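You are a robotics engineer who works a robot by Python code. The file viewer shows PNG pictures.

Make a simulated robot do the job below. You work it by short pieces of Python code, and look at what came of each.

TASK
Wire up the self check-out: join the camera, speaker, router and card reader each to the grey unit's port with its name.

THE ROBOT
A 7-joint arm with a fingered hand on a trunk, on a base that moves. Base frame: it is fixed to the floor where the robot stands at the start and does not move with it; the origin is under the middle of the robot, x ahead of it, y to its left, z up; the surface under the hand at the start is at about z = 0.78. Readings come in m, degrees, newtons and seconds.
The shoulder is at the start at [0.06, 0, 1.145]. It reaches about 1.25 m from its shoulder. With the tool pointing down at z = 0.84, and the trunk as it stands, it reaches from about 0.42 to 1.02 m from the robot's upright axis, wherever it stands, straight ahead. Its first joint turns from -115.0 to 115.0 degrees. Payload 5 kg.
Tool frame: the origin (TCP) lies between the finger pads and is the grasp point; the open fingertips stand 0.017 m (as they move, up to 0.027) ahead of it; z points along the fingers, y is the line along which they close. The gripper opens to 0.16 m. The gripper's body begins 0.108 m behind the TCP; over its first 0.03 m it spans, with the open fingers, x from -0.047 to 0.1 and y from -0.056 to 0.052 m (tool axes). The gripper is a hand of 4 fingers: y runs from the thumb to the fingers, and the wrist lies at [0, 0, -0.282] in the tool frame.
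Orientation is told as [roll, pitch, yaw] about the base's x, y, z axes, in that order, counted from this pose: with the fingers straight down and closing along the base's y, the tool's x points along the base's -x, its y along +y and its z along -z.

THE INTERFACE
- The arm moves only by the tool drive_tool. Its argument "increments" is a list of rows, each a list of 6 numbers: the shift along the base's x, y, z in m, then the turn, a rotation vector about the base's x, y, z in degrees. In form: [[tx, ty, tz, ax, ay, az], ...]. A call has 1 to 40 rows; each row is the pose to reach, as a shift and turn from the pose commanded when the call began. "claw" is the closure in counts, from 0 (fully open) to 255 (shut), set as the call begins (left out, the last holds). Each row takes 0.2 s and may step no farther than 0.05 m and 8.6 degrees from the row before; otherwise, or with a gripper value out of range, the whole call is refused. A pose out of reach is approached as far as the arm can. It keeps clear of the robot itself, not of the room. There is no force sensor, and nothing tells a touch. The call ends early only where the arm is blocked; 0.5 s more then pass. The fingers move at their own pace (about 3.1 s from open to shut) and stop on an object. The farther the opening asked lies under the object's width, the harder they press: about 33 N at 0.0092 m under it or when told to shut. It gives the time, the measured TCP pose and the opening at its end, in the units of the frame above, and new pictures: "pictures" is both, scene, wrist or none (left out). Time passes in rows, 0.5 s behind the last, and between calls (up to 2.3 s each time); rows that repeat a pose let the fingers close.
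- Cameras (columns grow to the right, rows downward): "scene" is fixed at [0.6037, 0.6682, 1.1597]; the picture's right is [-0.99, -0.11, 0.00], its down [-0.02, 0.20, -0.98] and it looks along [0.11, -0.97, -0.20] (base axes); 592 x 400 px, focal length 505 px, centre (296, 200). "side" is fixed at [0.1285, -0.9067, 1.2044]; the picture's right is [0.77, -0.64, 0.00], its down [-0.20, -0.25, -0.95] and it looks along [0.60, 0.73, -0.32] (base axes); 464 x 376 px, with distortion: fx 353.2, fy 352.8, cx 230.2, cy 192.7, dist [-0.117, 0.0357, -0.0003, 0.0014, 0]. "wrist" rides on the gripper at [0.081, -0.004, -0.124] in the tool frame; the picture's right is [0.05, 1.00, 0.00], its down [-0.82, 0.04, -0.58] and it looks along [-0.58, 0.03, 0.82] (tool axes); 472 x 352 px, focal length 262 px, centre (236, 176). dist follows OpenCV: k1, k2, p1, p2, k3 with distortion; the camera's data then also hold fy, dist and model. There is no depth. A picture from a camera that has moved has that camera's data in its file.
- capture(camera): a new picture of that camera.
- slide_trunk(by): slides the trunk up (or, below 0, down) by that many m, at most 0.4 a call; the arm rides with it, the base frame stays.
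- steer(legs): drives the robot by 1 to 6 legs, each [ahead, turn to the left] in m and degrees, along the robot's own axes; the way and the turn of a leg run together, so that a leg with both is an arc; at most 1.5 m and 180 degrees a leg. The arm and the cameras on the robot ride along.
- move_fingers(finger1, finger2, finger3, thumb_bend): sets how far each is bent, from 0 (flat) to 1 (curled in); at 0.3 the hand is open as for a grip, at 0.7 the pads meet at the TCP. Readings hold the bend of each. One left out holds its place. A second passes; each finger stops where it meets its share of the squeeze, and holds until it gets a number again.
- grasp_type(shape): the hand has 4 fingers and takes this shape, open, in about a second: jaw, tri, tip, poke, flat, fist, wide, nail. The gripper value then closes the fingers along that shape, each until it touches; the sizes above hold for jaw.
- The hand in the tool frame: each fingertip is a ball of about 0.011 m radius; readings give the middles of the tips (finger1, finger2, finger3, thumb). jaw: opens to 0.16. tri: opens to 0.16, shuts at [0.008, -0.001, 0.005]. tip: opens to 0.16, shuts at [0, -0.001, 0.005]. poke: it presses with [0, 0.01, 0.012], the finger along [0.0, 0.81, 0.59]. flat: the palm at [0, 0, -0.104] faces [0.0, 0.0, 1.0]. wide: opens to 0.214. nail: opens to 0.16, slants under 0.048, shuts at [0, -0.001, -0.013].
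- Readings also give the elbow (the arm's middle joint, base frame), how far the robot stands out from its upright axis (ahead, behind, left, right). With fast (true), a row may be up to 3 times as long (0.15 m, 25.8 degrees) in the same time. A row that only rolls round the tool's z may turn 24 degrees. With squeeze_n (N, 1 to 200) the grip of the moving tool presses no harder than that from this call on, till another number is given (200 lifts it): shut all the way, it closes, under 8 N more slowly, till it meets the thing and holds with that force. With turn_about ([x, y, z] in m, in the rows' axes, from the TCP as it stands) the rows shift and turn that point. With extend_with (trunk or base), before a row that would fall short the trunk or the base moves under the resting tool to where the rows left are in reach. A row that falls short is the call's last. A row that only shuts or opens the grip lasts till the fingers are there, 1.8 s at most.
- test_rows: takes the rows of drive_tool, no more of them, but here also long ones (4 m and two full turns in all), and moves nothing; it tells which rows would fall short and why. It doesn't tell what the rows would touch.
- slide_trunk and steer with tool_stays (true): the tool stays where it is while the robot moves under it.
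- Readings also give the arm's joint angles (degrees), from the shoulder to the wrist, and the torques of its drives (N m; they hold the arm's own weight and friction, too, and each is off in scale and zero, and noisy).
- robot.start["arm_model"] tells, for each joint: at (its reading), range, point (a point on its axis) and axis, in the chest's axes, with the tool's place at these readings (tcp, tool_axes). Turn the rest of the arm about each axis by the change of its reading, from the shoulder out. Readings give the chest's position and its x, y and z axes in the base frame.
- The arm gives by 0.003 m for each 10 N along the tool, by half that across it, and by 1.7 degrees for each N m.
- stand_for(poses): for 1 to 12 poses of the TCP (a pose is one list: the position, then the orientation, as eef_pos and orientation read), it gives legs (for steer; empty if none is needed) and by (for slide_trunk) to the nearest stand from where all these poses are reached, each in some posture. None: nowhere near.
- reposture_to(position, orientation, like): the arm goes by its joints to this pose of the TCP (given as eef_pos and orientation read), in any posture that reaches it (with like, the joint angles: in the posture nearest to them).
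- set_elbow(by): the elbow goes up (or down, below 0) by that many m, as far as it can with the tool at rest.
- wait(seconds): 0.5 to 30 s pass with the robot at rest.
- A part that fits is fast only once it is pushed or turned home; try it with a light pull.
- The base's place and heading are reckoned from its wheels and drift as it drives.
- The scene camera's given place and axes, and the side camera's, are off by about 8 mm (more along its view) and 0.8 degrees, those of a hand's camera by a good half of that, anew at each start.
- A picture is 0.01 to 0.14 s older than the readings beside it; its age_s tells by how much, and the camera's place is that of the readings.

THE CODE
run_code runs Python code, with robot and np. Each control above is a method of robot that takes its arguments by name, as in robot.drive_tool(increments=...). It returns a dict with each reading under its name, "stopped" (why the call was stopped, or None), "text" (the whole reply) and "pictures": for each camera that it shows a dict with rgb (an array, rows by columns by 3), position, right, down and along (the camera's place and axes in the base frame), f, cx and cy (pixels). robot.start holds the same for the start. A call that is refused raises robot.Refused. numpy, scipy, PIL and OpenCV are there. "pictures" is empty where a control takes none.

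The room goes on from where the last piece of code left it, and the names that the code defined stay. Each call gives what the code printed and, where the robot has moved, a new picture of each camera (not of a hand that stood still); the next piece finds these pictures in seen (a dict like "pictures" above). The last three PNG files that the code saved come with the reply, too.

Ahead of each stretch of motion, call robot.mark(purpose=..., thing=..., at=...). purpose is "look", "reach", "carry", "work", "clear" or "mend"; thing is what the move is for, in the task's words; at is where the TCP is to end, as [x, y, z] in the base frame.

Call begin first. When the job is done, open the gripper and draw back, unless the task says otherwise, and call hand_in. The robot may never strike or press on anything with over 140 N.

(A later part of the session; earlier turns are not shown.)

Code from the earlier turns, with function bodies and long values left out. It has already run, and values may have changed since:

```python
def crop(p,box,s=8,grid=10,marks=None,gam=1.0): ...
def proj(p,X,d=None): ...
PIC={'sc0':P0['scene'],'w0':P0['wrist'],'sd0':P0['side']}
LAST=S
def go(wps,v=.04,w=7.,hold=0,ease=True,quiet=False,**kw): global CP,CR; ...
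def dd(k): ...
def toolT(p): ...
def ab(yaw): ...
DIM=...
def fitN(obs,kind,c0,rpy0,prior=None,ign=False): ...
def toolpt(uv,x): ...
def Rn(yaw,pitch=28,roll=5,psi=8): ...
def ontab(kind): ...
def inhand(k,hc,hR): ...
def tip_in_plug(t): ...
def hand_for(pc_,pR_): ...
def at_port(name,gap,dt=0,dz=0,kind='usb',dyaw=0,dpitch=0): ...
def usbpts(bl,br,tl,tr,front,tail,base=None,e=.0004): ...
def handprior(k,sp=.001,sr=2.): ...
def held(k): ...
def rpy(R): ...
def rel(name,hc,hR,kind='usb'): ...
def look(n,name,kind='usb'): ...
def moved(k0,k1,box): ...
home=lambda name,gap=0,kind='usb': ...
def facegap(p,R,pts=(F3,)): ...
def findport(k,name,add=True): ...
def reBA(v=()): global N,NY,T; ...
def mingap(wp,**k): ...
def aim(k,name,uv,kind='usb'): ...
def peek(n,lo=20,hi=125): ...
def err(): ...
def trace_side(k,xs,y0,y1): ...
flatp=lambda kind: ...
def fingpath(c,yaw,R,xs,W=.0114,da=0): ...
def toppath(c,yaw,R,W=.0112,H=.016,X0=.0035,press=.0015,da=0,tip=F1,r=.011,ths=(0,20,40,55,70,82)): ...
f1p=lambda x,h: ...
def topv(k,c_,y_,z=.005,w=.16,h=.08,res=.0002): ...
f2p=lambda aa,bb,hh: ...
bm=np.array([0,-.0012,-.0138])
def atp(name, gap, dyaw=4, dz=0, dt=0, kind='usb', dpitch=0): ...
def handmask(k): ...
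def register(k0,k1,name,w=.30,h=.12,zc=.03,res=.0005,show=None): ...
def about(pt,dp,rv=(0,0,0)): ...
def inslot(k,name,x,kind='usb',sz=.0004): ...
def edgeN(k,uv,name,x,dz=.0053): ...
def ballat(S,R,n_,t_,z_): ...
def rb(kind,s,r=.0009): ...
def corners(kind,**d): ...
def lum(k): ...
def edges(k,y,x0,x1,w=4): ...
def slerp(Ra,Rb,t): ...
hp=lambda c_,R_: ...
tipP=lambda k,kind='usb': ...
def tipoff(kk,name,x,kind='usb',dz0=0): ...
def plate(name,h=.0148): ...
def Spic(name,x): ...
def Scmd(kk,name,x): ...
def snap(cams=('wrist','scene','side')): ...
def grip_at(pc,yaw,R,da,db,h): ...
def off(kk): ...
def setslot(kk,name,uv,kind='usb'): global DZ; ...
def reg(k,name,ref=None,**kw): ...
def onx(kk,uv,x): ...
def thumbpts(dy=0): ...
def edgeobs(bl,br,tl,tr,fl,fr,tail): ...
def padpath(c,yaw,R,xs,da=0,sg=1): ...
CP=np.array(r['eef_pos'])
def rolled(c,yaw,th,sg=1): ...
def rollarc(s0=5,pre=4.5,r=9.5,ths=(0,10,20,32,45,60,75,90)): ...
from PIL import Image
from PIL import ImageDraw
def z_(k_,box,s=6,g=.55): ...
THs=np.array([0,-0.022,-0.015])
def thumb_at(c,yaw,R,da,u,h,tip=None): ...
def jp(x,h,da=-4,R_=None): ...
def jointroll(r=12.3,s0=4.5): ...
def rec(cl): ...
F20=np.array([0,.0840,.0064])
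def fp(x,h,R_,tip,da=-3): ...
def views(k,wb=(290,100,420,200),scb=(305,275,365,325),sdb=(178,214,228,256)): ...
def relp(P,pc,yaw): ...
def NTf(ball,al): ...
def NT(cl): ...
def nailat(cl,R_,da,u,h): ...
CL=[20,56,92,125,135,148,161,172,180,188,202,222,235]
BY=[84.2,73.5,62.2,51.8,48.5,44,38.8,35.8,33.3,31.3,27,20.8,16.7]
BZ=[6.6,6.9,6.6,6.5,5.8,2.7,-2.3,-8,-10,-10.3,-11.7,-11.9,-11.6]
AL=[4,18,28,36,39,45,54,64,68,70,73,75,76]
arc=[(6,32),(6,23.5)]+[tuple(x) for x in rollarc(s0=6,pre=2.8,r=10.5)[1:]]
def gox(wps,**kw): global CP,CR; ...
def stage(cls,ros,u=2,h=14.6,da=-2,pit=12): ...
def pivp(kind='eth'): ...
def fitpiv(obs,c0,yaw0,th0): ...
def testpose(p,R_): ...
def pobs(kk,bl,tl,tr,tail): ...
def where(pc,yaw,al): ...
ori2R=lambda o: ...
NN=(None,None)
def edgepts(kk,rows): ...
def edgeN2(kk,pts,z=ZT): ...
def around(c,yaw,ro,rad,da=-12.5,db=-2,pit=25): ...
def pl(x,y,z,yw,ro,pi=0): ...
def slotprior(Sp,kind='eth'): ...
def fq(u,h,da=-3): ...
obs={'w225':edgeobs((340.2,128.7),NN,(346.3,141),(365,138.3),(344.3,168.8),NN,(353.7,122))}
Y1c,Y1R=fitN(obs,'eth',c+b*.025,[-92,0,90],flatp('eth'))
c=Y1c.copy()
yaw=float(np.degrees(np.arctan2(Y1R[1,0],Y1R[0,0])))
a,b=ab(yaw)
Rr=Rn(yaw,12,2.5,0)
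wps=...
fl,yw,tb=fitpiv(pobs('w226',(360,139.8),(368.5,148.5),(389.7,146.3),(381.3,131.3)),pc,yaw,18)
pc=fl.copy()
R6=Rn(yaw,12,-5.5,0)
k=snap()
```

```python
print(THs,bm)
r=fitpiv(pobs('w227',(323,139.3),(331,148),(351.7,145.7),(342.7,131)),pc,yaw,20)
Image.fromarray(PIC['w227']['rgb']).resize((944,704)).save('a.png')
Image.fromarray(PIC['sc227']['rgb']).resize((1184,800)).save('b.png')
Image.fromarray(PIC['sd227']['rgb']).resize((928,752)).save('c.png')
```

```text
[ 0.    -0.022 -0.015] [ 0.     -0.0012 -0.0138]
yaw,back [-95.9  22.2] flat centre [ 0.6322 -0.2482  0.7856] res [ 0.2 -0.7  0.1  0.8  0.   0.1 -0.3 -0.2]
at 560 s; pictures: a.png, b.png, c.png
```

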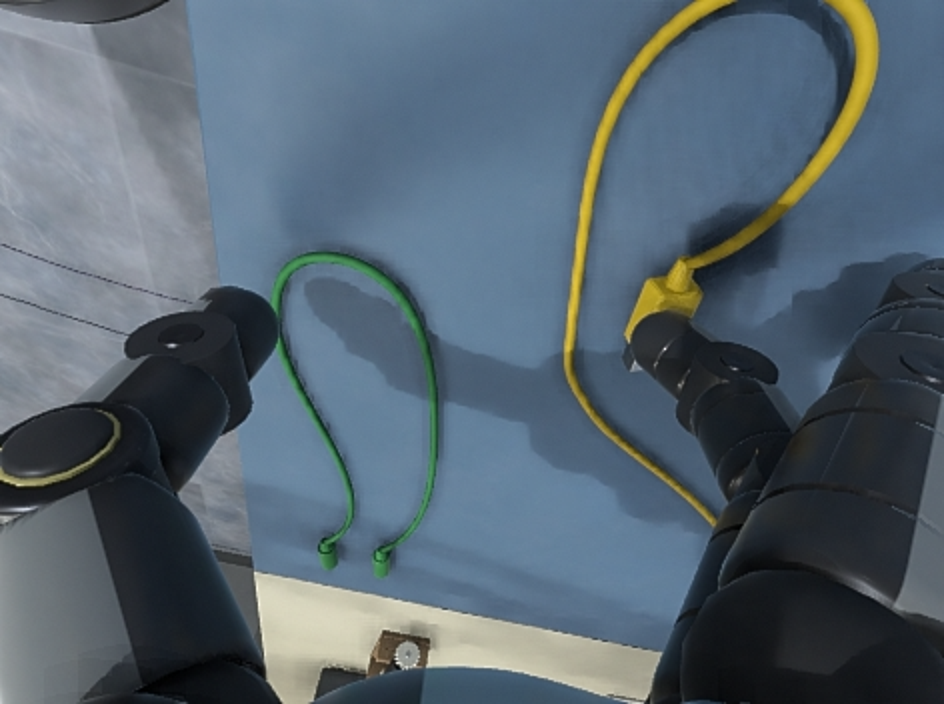

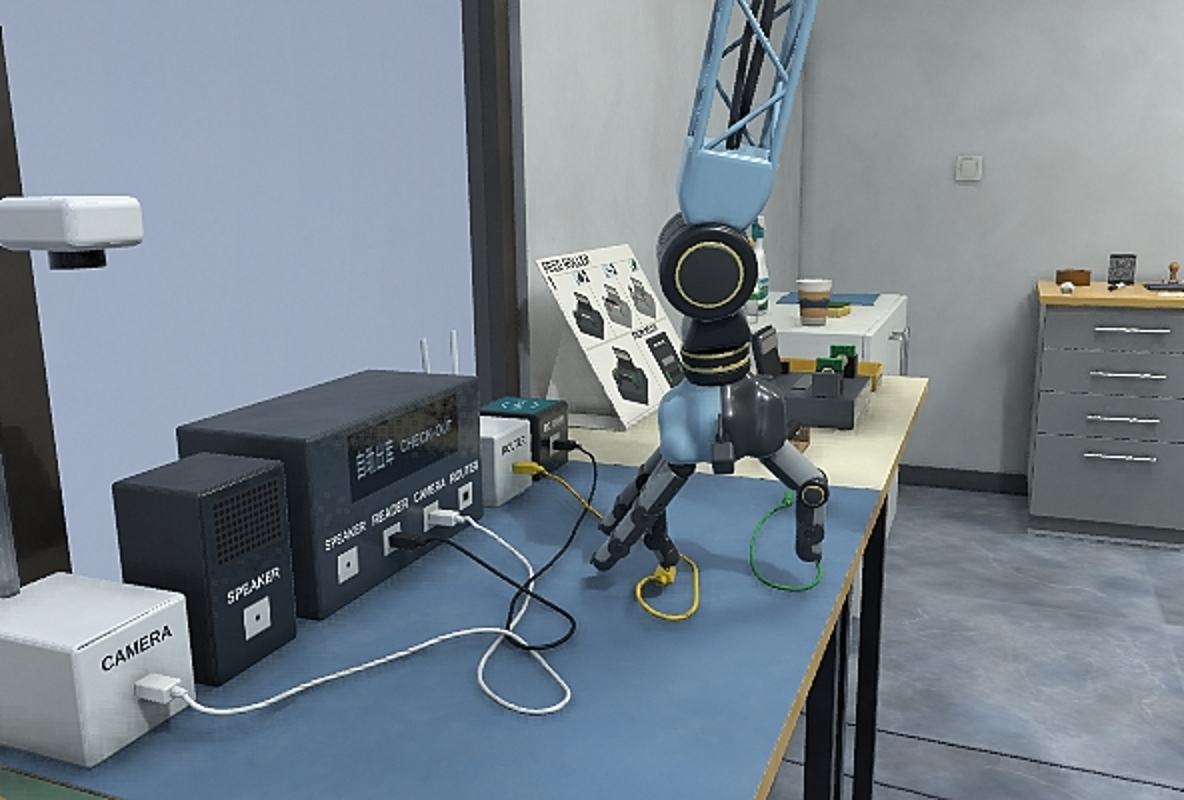

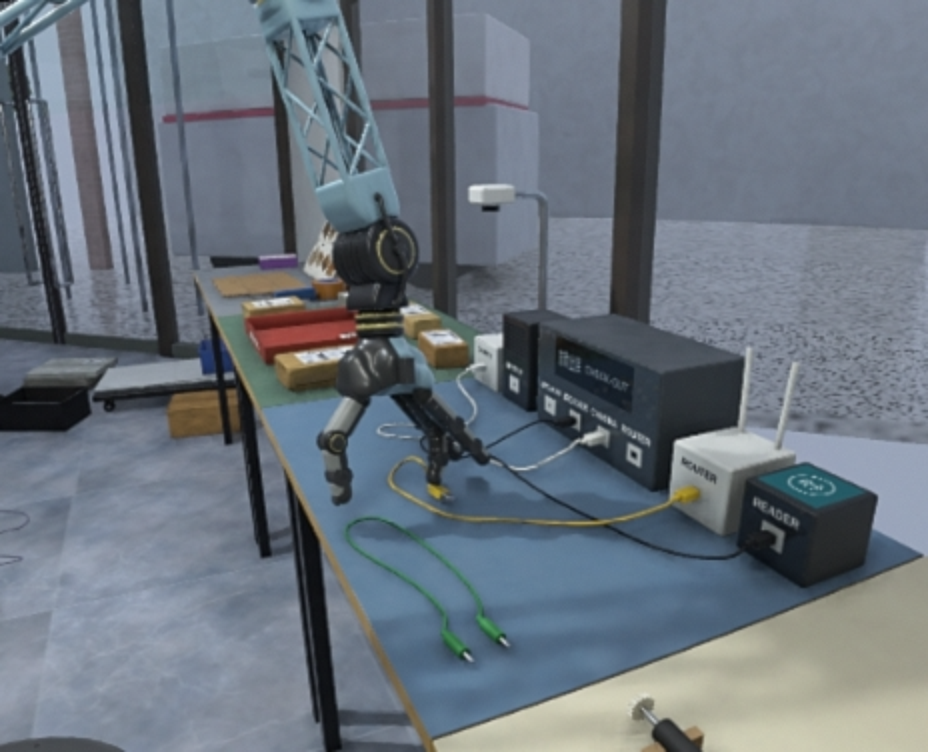

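```python
pc=np.array([0.6318,-0.2480,0.7856]);yaw=-95.2;a,b=ab(yaw)
robot.mark(purpose='mend',thing='yellow router plug, held flat while the hand closes',at=[float(x) for x in nailat(229,Rn(yaw,26,7,0),-2,3.5,14.4)[0]])
gox([nailat(100,Rn(yaw,12,-5.8,0),-2,5,14.8)],claw=100)
gox([nailat(118,Rn(yaw,12,-6,0),-2,4.8,14.5)],claw=118)
k=snap();views(k,(280,110,400,200));print(k)
```

```text
561.0 None err [0.1 0.9 0. ] [0.0001, 0.0587, 0.0069] [0.0007, -0.0632, 0.0043] 0.1006
561.9 None err [-1.2 -0.4 -0.2] [0.0, 0.0545, 0.0053] [-0.0003, -0.0575, 0.0045] 0.0901
snap 228
228
at 562 s; pictures: scene, wrist, side, a.png, b.png
```

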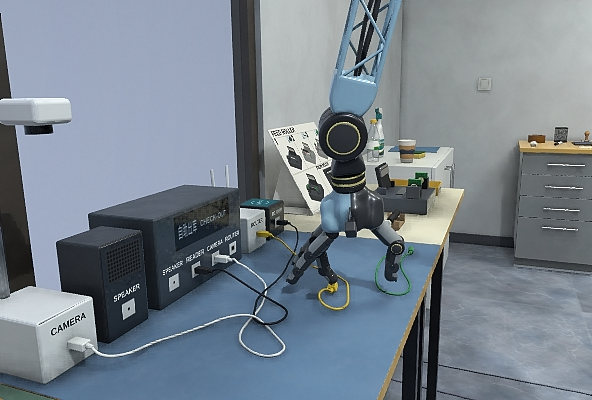

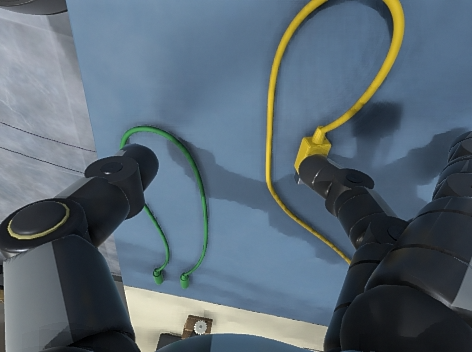

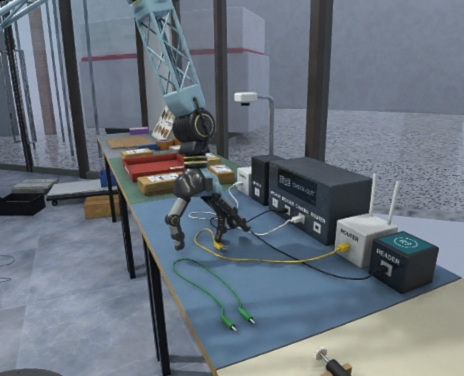

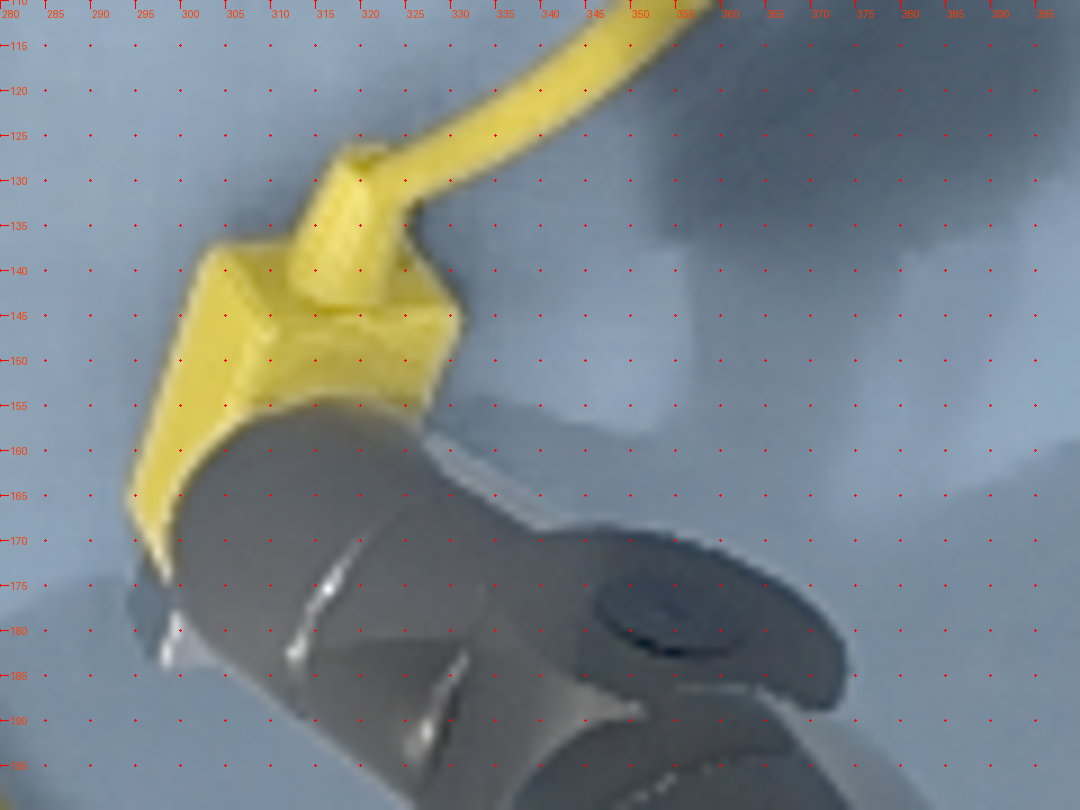

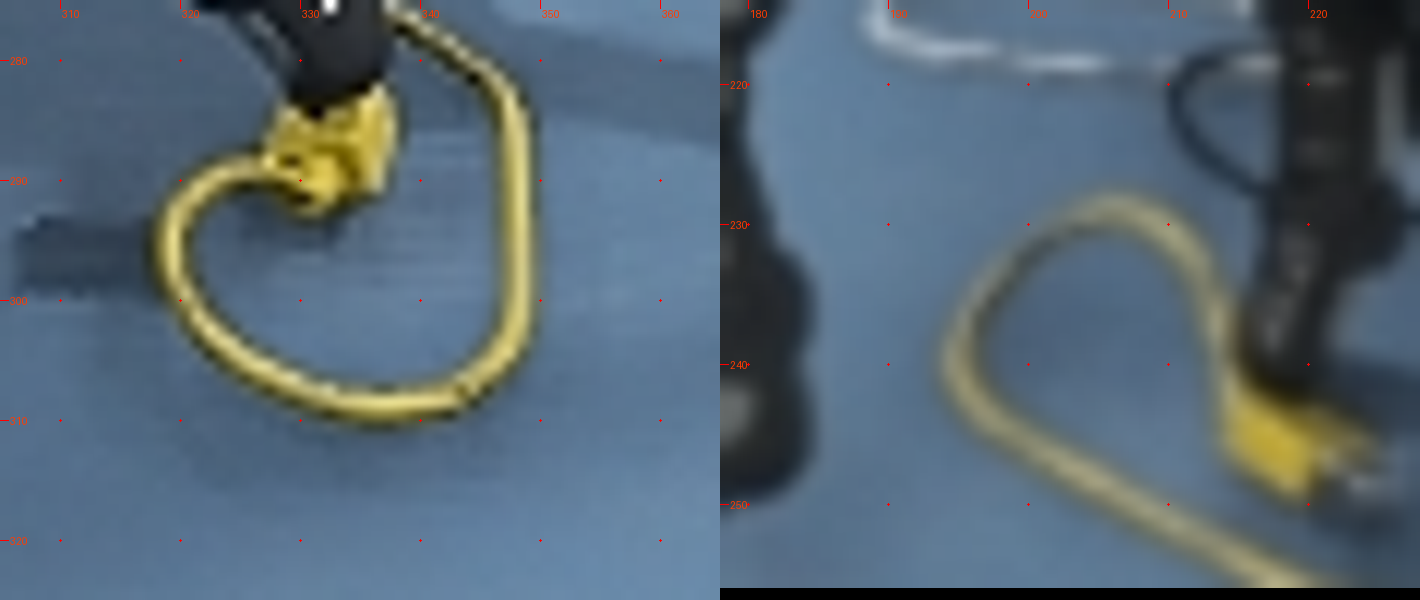

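```python
r=fitpiv(pobs('w228',(303,137.7),(309.5,147.3),(331,144.7),(320.5,129)),pc,yaw,20)
print(CL,AL,BY,BZ)
where(pc,yaw,np.interp(118,CL,AL))
```

```text
yaw,back [-95.   20.7] flat centre [ 0.6315 -0.2497  0.7856] res [-0.2 -0.3 -0.1  0.1  0.2 -0.2  0.1  0.4]
[20, 56, 92, 125, 135, 148, 161, 172, 180, 188, 202, 222, 235] [4, 18, 28, 36, 39, 45, 54, 64, 68, 70, 73, 75, 76] [84.2, 73.5, 62.2, 51.8, 48.5, 44, 38.8, 35.8, 33.3, 31.3, 27, 20.8, 16.7] [6.6, 6.9, 6.6, 6.5, 5.8, 2.7, -2.3, -8, -10, -10.3, -11.7, -11.9, -11.6]
ball [-4.6  2.7 29.5] nail [-1.6  4.3 15.4] thumb [  -4.7 -108.6   42.2] f1 [-38.1  73.3  35.4]
at 562 s; pictures: none, as the robot has not moved
```

```python
pc=np.array([0.6316,-0.2490,0.7856]);yaw=-95.0;a,b=ab(yaw)
gox([nailat(135,Rn(yaw,12,-6,0),-2,4.8,14.5)],claw=135)
gox([nailat(147,Rn(yaw,12,-6,0),-2,4.5,13.8)],claw=147)
gox([nailat(158,Rn(yaw,12,-5,0),-2,4.0,13.5)],claw=158)
k=snap();views(k,(260,110,380,200));print(k);where(pc,yaw,np.interp(158,CL,AL))
```

```text
562.6 None err [-0.9  0.1 -0.1] [-0.0002, 0.0489, 0.0058] [0.0, -0.0528, 0.0035] 0.0792
563.4 None err [-0.1 -1.   0.9] [-0.0005, 0.0433, 0.003] [0.0004, -0.0485, 0.0034] 0.0695
564.3 None err [-0.2 -0.5 -0.8] [0.0003, 0.04, 0.0004] [0.0002, -0.0442, -0.0007] 0.0657
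snap 229
229
ball [-4.3  6.3 25. ] nail [-1.3  3.7 11.1] thumb [ -4.6 -77.5  33.6] f1 [-35.2  86.8  23. ]
at 564 s; pictures: scene, wrist, side, a.png, b.png
```

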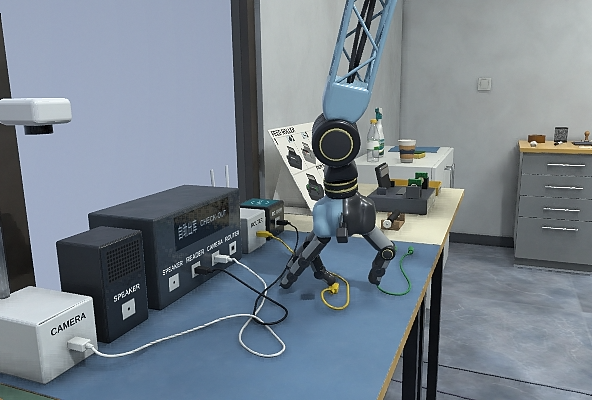

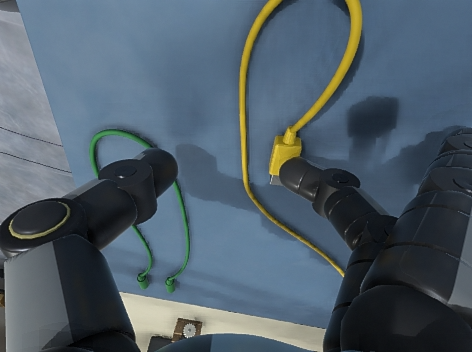

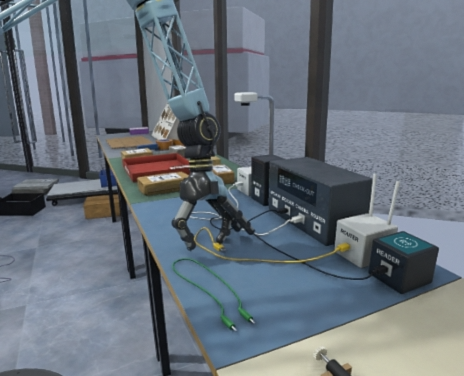

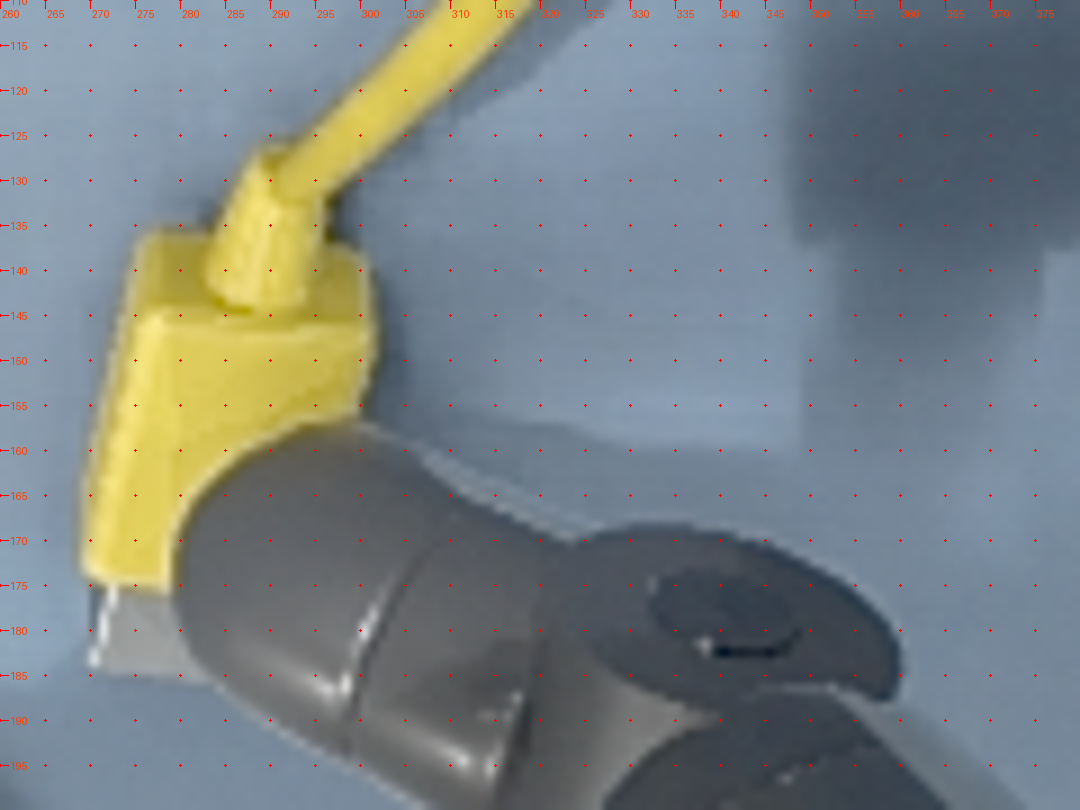

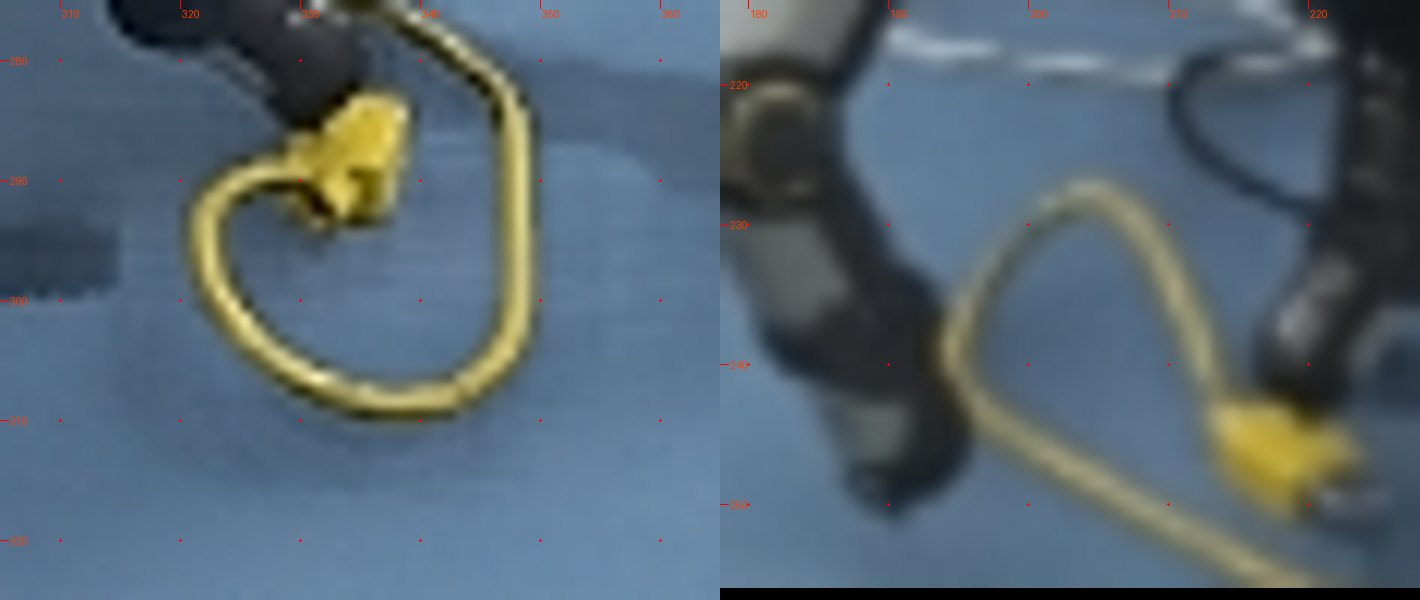

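```python
r=fitpiv(pobs('w229',(276,136.3),(277,145.3),(301.3,147),(291.5,129)),pc,yaw,3)
where(r[0],r[1],np.interp(158,CL,AL)); print(LAST['joint torques'],LAST['bend'])
```

```text
yaw,back [-94.2   3.2] flat centre [ 0.6332 -0.2482  0.7856] res [-0.1 -0.9 -0.3  0.5  0.6  0.2 -0.2  0.1]
ball [-3.3  4.8 25. ] nail [-0.3  2.1 11.1] thumb [ -4.8 -79.   33.6] f1 [-33.   85.7  23. ]
[0.79, -41.29, -8.96, -6.9, -0.21, -0.19, -0.52] [0.05, 0.56, 0.05, 0.5]
at 564 s; pictures: none, as the robot has not moved
```

```python
pc=np.array([0.6326,-0.2485,0.7856]);yaw=-94.4;a,b=ab(yaw)
gox([nailat(168,Rn(yaw,12,-4,0),-2,3,13.3)],claw=168)
where(pc,yaw,np.interp(168,CL,AL))
gox([nailat(179,Rn(yaw,12,-3,0),-2,3,13.0)],claw=179)
k=snap();views(k,(240,110,360,200));print(k);where(pc,yaw,np.interp(179,CL,AL))
```

```text
565.1 None err [-0.7 -0.3  2.1] [0.0001, 0.0363, -0.0015] [0.0, -0.0415, -0.0022] 0.0621
ball [-3.6  5.9 24.7] nail [-0.7  1.5 11.2] thumb [ -4.  -71.7  30.6] f1 [-34.7  86.1  20.1]
566.1 None err [ 0.3 -0.4  1.2] [-0.0003, 0.0327, -0.0054] [0.0001, -0.0393, -0.0055] 0.056
snap 230
230
ball [-3.1  8.1 23. ] nail [-0.3  2.2 10.1] thumb [ -3.8 -63.8  26.8] f1 [-33.5  89.8  15.2]
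at 567 s; pictures: scene, wrist, side, a.png, b.png
```

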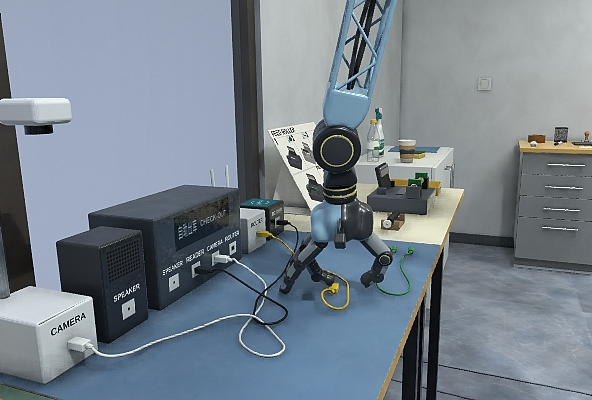

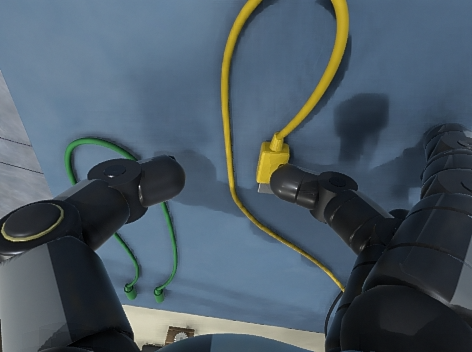

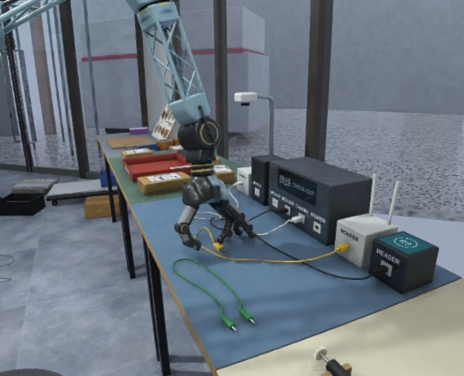

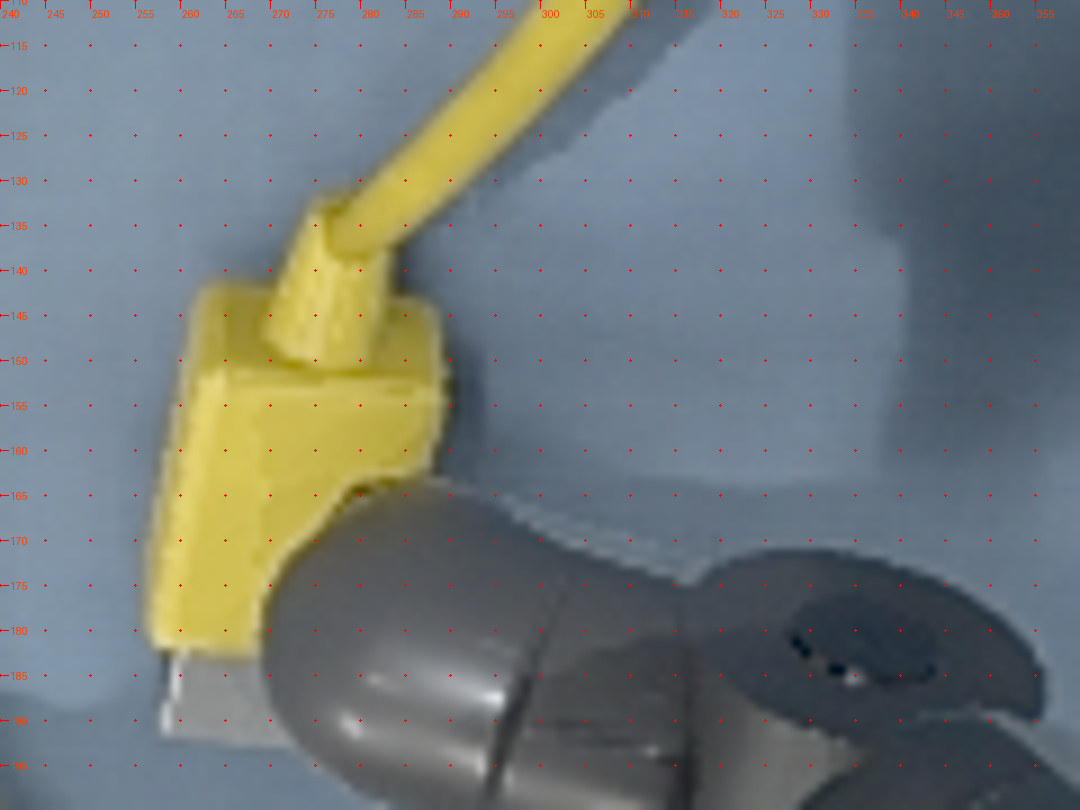

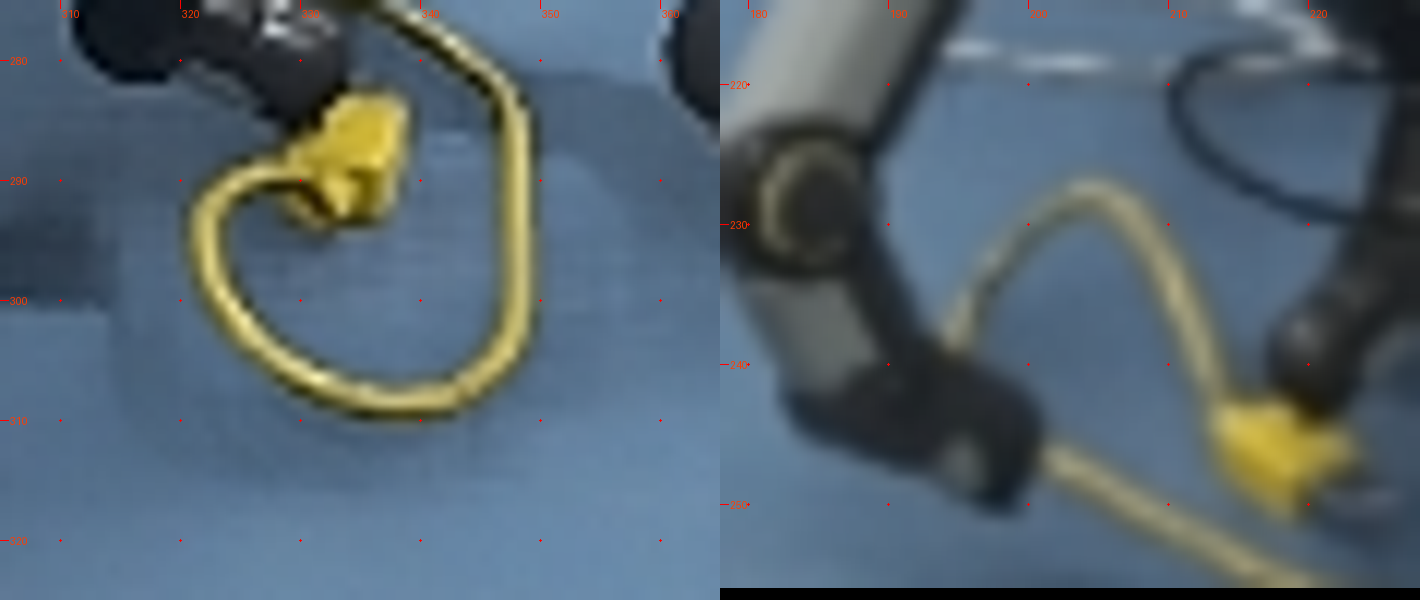

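```python
r=robot.capture(camera='wrist'); print({k:v for k,v in r.items() if k not in ('pictures','text')})
r=fitpiv(pobs('w230',(262.7,142),(264,151.7),(289,153.3),(279,134.7)),pc,yaw,3)
```

```text
{'stopped': None, 'taken': ''}
yaw,back [-95.7   3.8] flat centre [ 0.6327 -0.2475  0.7856] res [-0.2 -1.  -0.5  0.6  0.9  0.4 -0.3  0. ]
at 567 s; pictures: none, as the robot has not moved
```

```python
k=snap(('wrist',)); kk='w%d'%k
Rt,pt=toolT(PIC[kk])
im=crop(PIC[kk],(130,130,370,230),s=5,grid=10,gam=.6); d=ImageDraw.Draw(im)
for P,r_,col in [((0,-.0393,-.0055),.0124,'red'),((0,-.0363,-.011),.0124,'lime'),((0,.0327,-.0054),.0105,'red'),((0,.0333,-.010),.0105,'lime')]:
    X=pt+Rt@np.array(P); q=np.ravel(proj(PIC[kk],X,dd(kk)))[:2]; dist=(X-np.array(PIC[kk]['position']))@np.array(PIC[kk]['along']); rr=262*r_/dist
    x,y=(q[0]-130)*5,(q[1]-130)*5; d.ellipse([x-rr*5,y-rr*5,x+rr*5,y+rr*5],outline=col)
im.save('a.png')
```

```text
snap 231
at 567 s; pictures: a.png
```

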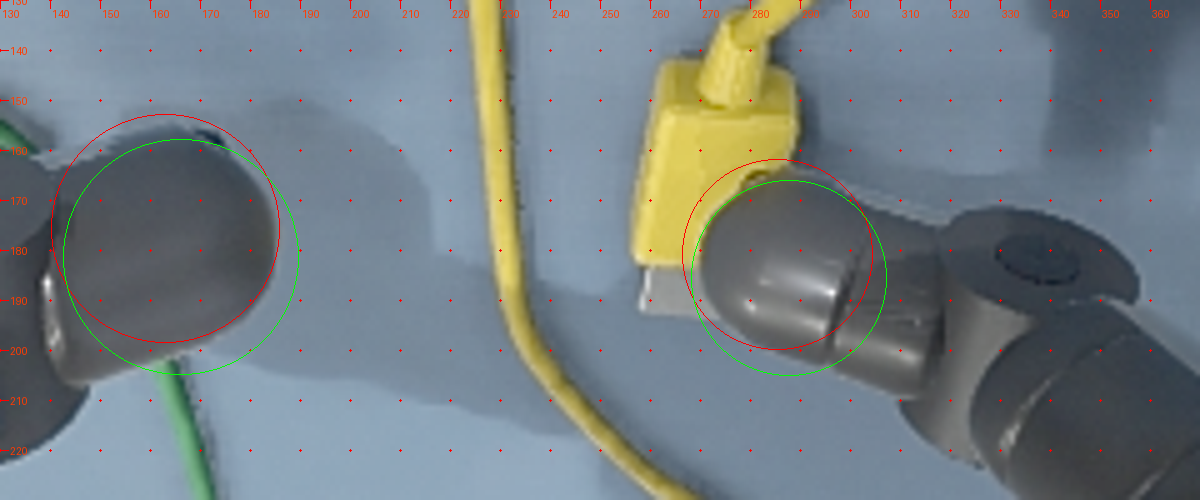

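```python
pc=np.array([0.6327,-0.2480,0.7856]);yaw=-95.0;a,b=ab(yaw)
gox([nailat(190,Rn(yaw,13,-2,0),-2,3.3,14.0)],claw=190)
where(pc,yaw,np.interp(190,CL,AL))
gox([nailat(202,Rn(yaw,16,0.5,0),-2,3.5,13.9)],claw=202)
k=snap();views(k,(200,120,320,210));print(k);where(pc,yaw,np.interp(202,CL,AL))
```

```text
567.4 None err [-0.9 -1.6  0.4] [-0.0007, 0.0343, -0.0103] [0.0002, -0.0369, -0.0109] 0.0507
ball [-2.4 12.5 26.9] nail [ 0.5  6.1 14.2] thumb [ -3.8 -58.7  29.7] f1 [-32.1  92.5  15.4]
568.4 None err [-1.7 -1.  -0.1] [-0.0003, 0.0286, -0.0118] [-0.0001, -0.0307, -0.0142] 0.0361
snap 232
232
ball [-4.2  9.9 26.5] nail [-0.6  3.5 14. ] thumb [ -5.1 -49.4  28.2] f1 [-32.9 103.4  19. ]
at 568 s; pictures: scene, wrist, side, a.png, b.png
```

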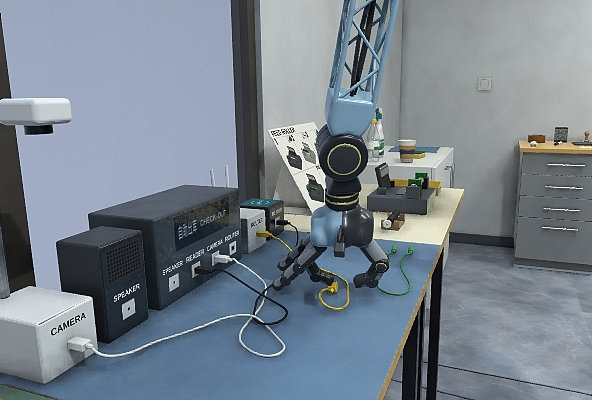

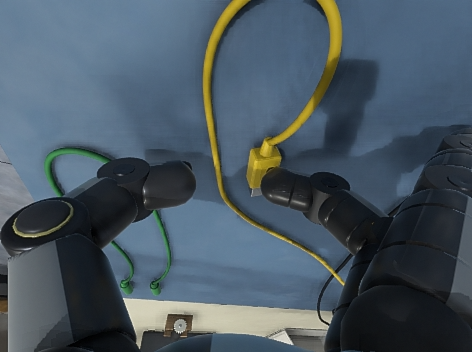

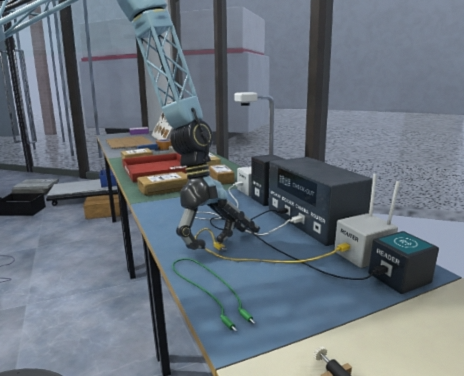

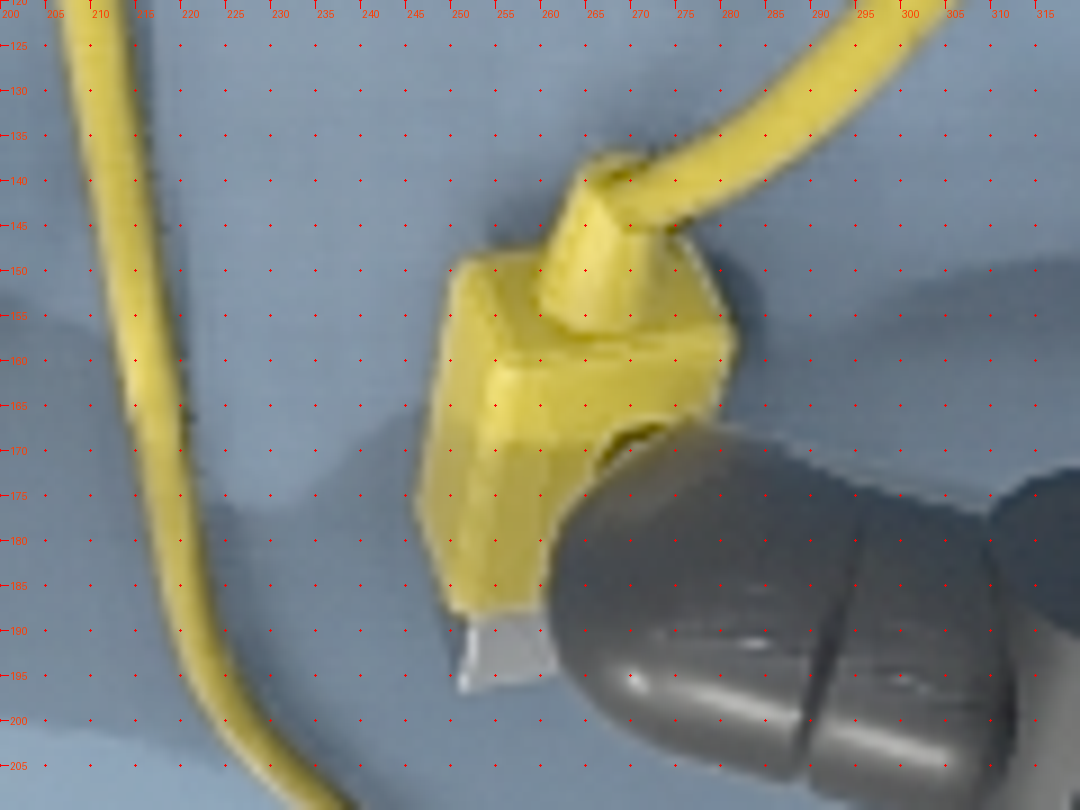

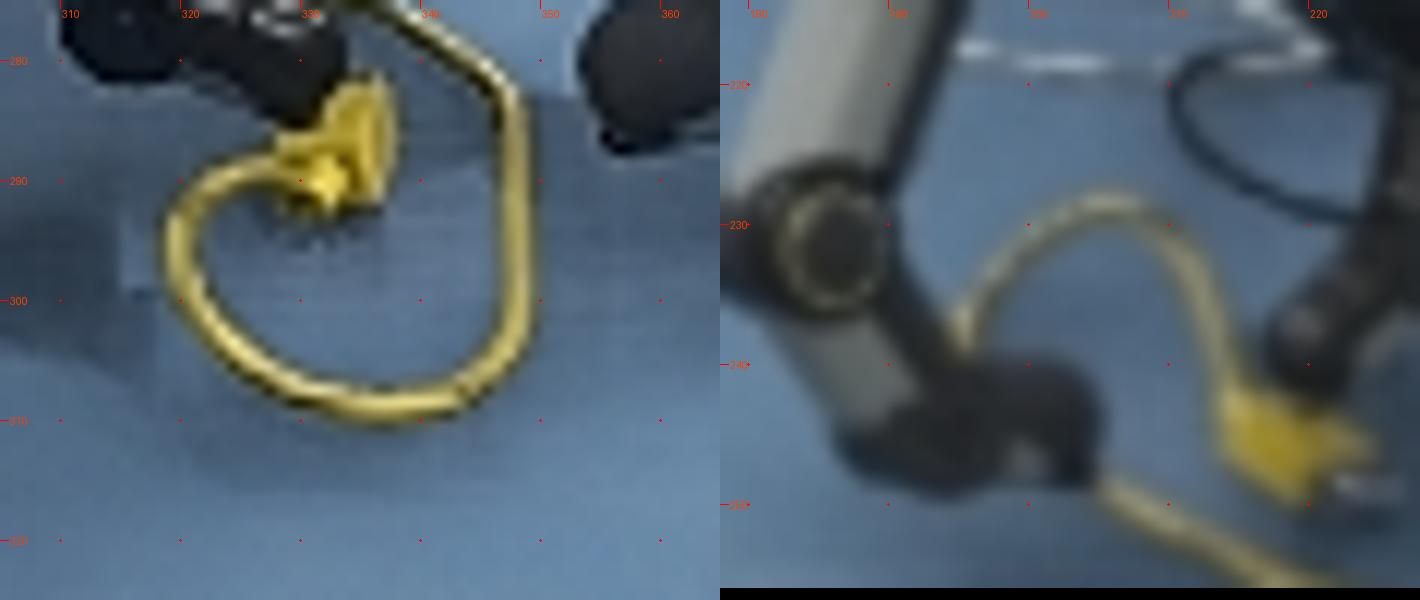

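```python
r=fitpiv(pobs('w232',(251,149.5),(256,160.5),(281.3,157.5),(269,141)),pc,yaw,20)
where(r[0],r[1],73)
for cl,pi,ro in [(213,19,3),(229,26,7),(238,28,8),(248,30,9)]:
    R_=Rn(yaw,pi,ro,0); op=160*(1-cl/255)
    by=np.interp(cl,[202,222,235,255],[27,20.8,16.7,10.6])
    n=NTf([0,by*.001,-.0117],76); p=thumb_at(pc,yaw,R_,-2,3.5,13.4+(pi-12)*.07,n)
    th=np.array([0,-(by+2.4)*.001,-.0145]); thn=th+np.array([0,.0084,.012])
    print(cl,round(op,1),'ball',relp(p+R_@np.array([0,by*.001,-.0117]),pc,yaw),'nail',relp(p+R_@n,pc,yaw),'thumb',relp(p+R_@th,pc,yaw),'tn',relp(p+R_@thn,pc,yaw),'tj',relp(p+R_@(th+np.array([0,-.024,-.005])),pc,yaw))
```

```text
yaw,back [-96.7  15.5] flat centre [ 0.6324 -0.2493  0.7856] res [ 0.  -1.   0.2  0.7  0.1 -0.1 -0.3  0.3]
ball [-5.8 10.  26.5] nail [-2.   3.7 14. ] thumb [ -4.9 -49.4  28.2] f1 [-37.3 102.6  19. ]
213 26.4 ball [-6.1 10.  26.2] nail [-2.   3.5 13.9] thumb [ -7.  -39.6  26.2] tn [ -3.1 -30.6  15.3] tj [ -8.6 -63.8  29.7]
229 16.3 ball [-7.5  9.2 26.5] nail [-2.   3.5 14.4] thumb [ -8.8 -30.4  24.2] tn [ -3.5 -20.7  14.5] tj [-10.9 -54.7  25.7]
238 10.7 ball [-7.9  9.  26.5] nail [-2.   3.5 14.5] thumb [ -9.2 -24.9  24.3] tn [ -3.6 -15.1  14.9] tj [-11.6 -49.3  25.3]
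248 4.4 ball [-8.3  8.9 26.6] nail [-2.   3.5 14.7] thumb [ -9.7 -19.   24.6] tn [-3.7 -9.1 15.6] tj [-12.2 -43.4  25.1]
at 568 s; pictures: none, as the robot has not moved
```

```python
pc=np.array([0.6325,-0.2486,0.7856]);yaw=-95.8;a,b=ab(yaw)
gox([nailat(213,Rn(yaw,20,3,0),-3.5,3.5,13.7)],claw=213)
where(pc,yaw,74)
gox([nailat(226,Rn(yaw,26,7,0),-5,3.3,14.0)],claw=226)
k=snap();views(k,(180,120,300,210));print(k);where(pc,yaw,75)
```

```text
569.9 None err [-1.5 -1.2 -0.4] [-0.0009, 0.024, -0.0112] [-0.0005, -0.0257, -0.0136] 0.0263
ball [-5.4  8.7 25.4] nail [-1.1  2.6 13. ] thumb [ -6.8 -41.   25.1] f1 [-33.4 103.   16.6]
570.9 None err [ 0.2 -1.1  0.4] [0.0, 0.0215, -0.0126] [0.0002, -0.0241, -0.0136] 0.0214
snap 233
233
ball [-9.9 11.1 27.5] nail [-4.3  5.6 15.3] thumb [-10.4 -34.3  22.9] f1 [-37.9 114.   28.5]
at 571 s; pictures: scene, wrist, side, a.png, b.png
```

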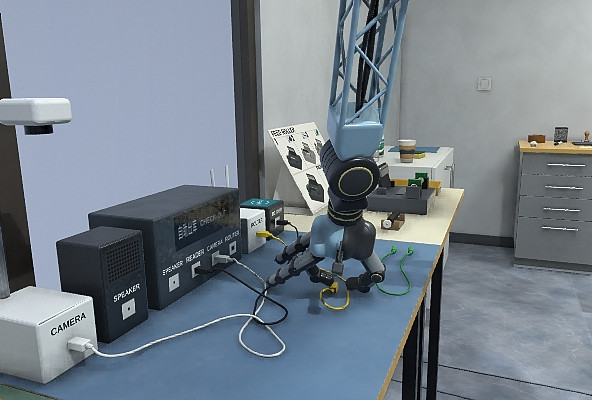

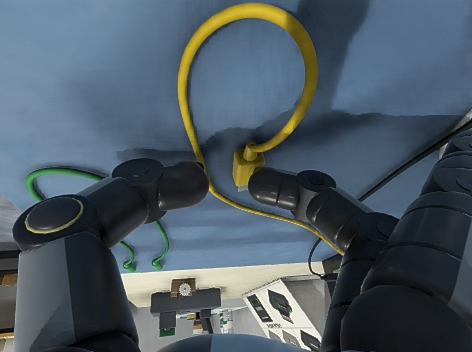

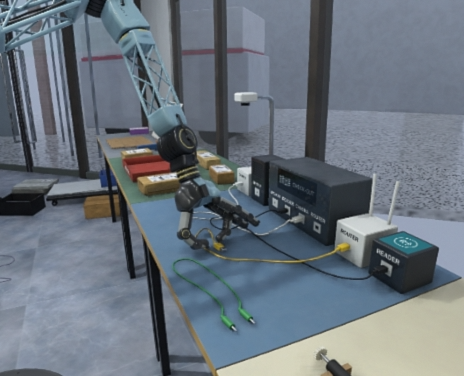

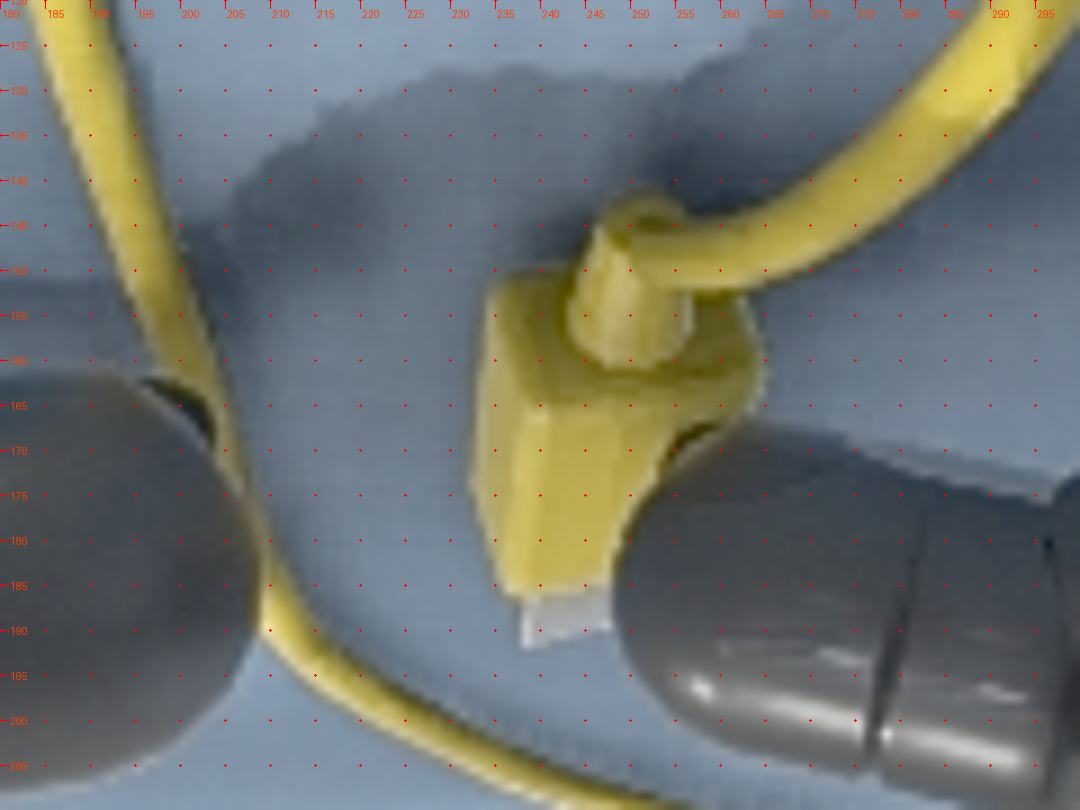

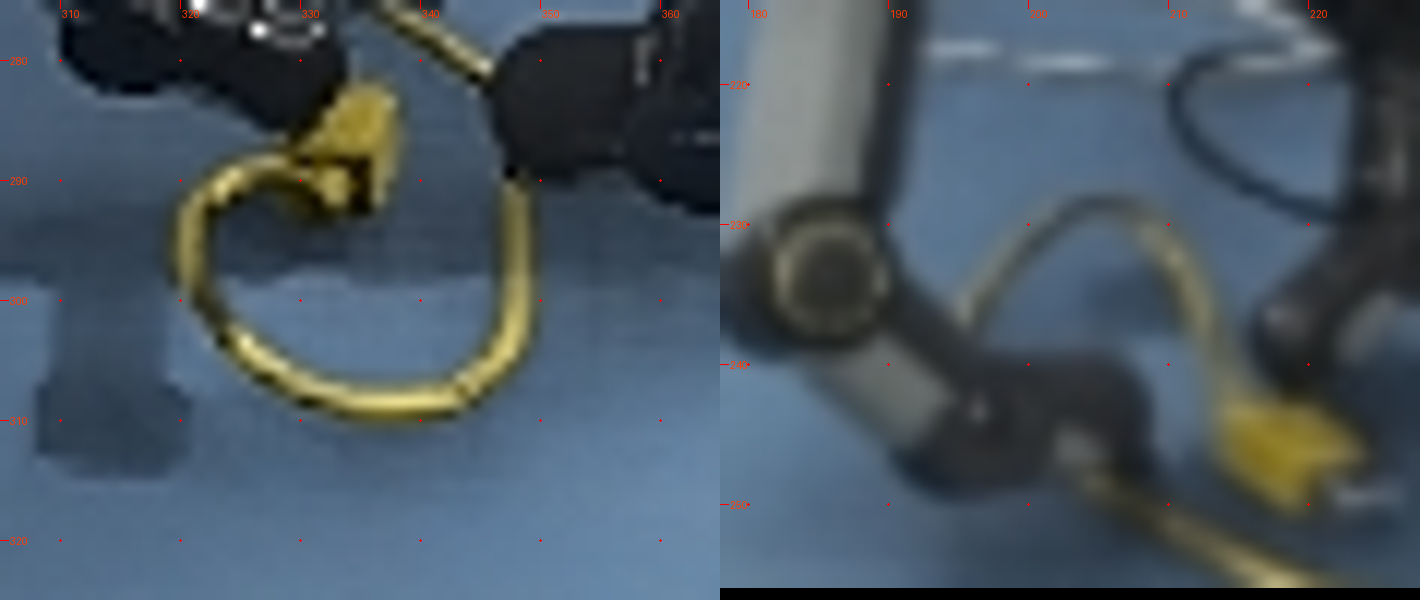

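```python
r=fitpiv(pobs('w233',(235,151.7),(239.5,165),(264.7,162),(252,146)),pc,yaw,12)
where(r[0],r[1],75)
def fcirc(kk,box,s=6,items=None):
    Rt,pt=toolT(PIC[kk]); f=np.array(LAST['fingertips'])
    im=crop(PIC[kk],box,s=s,grid=10,gam=.6); d=ImageDraw.Draw(im)
    for P,r_,col in items or [(f[3],.0124,'red'),(f[1],.0105,'red')]:
        X=pt+Rt@np.array(P); q=np.ravel(proj(PIC[kk],X,dd(kk)))[:2]; dist=(X-np.array(PIC[kk]['position']))@np.array(PIC[kk]['along']); rr=262*r_/dist
        x,y=(q[0]-box[0])*s,(q[1]-box[1])*s; d.ellipse([x-rr*s,y-rr*s,x+rr*s,y+rr*s],outline=col)
    return im
fcirc('w233',(150,130,310,220),7).save('a.png')
```

```text
yaw,back [-99.1   8.7] flat centre [ 0.6333 -0.2504  0.7856] res [ 0.1 -0.8 -0.2  0.6 -0.1 -0.6  0.1  0.8]
ball [-12.2   9.4  27.5] nail [-6.3  4.2 15.3] thumb [-10.1 -35.9  22.9] f1 [-46.  110.5  28.5]
at 571 s; pictures: a.png
```

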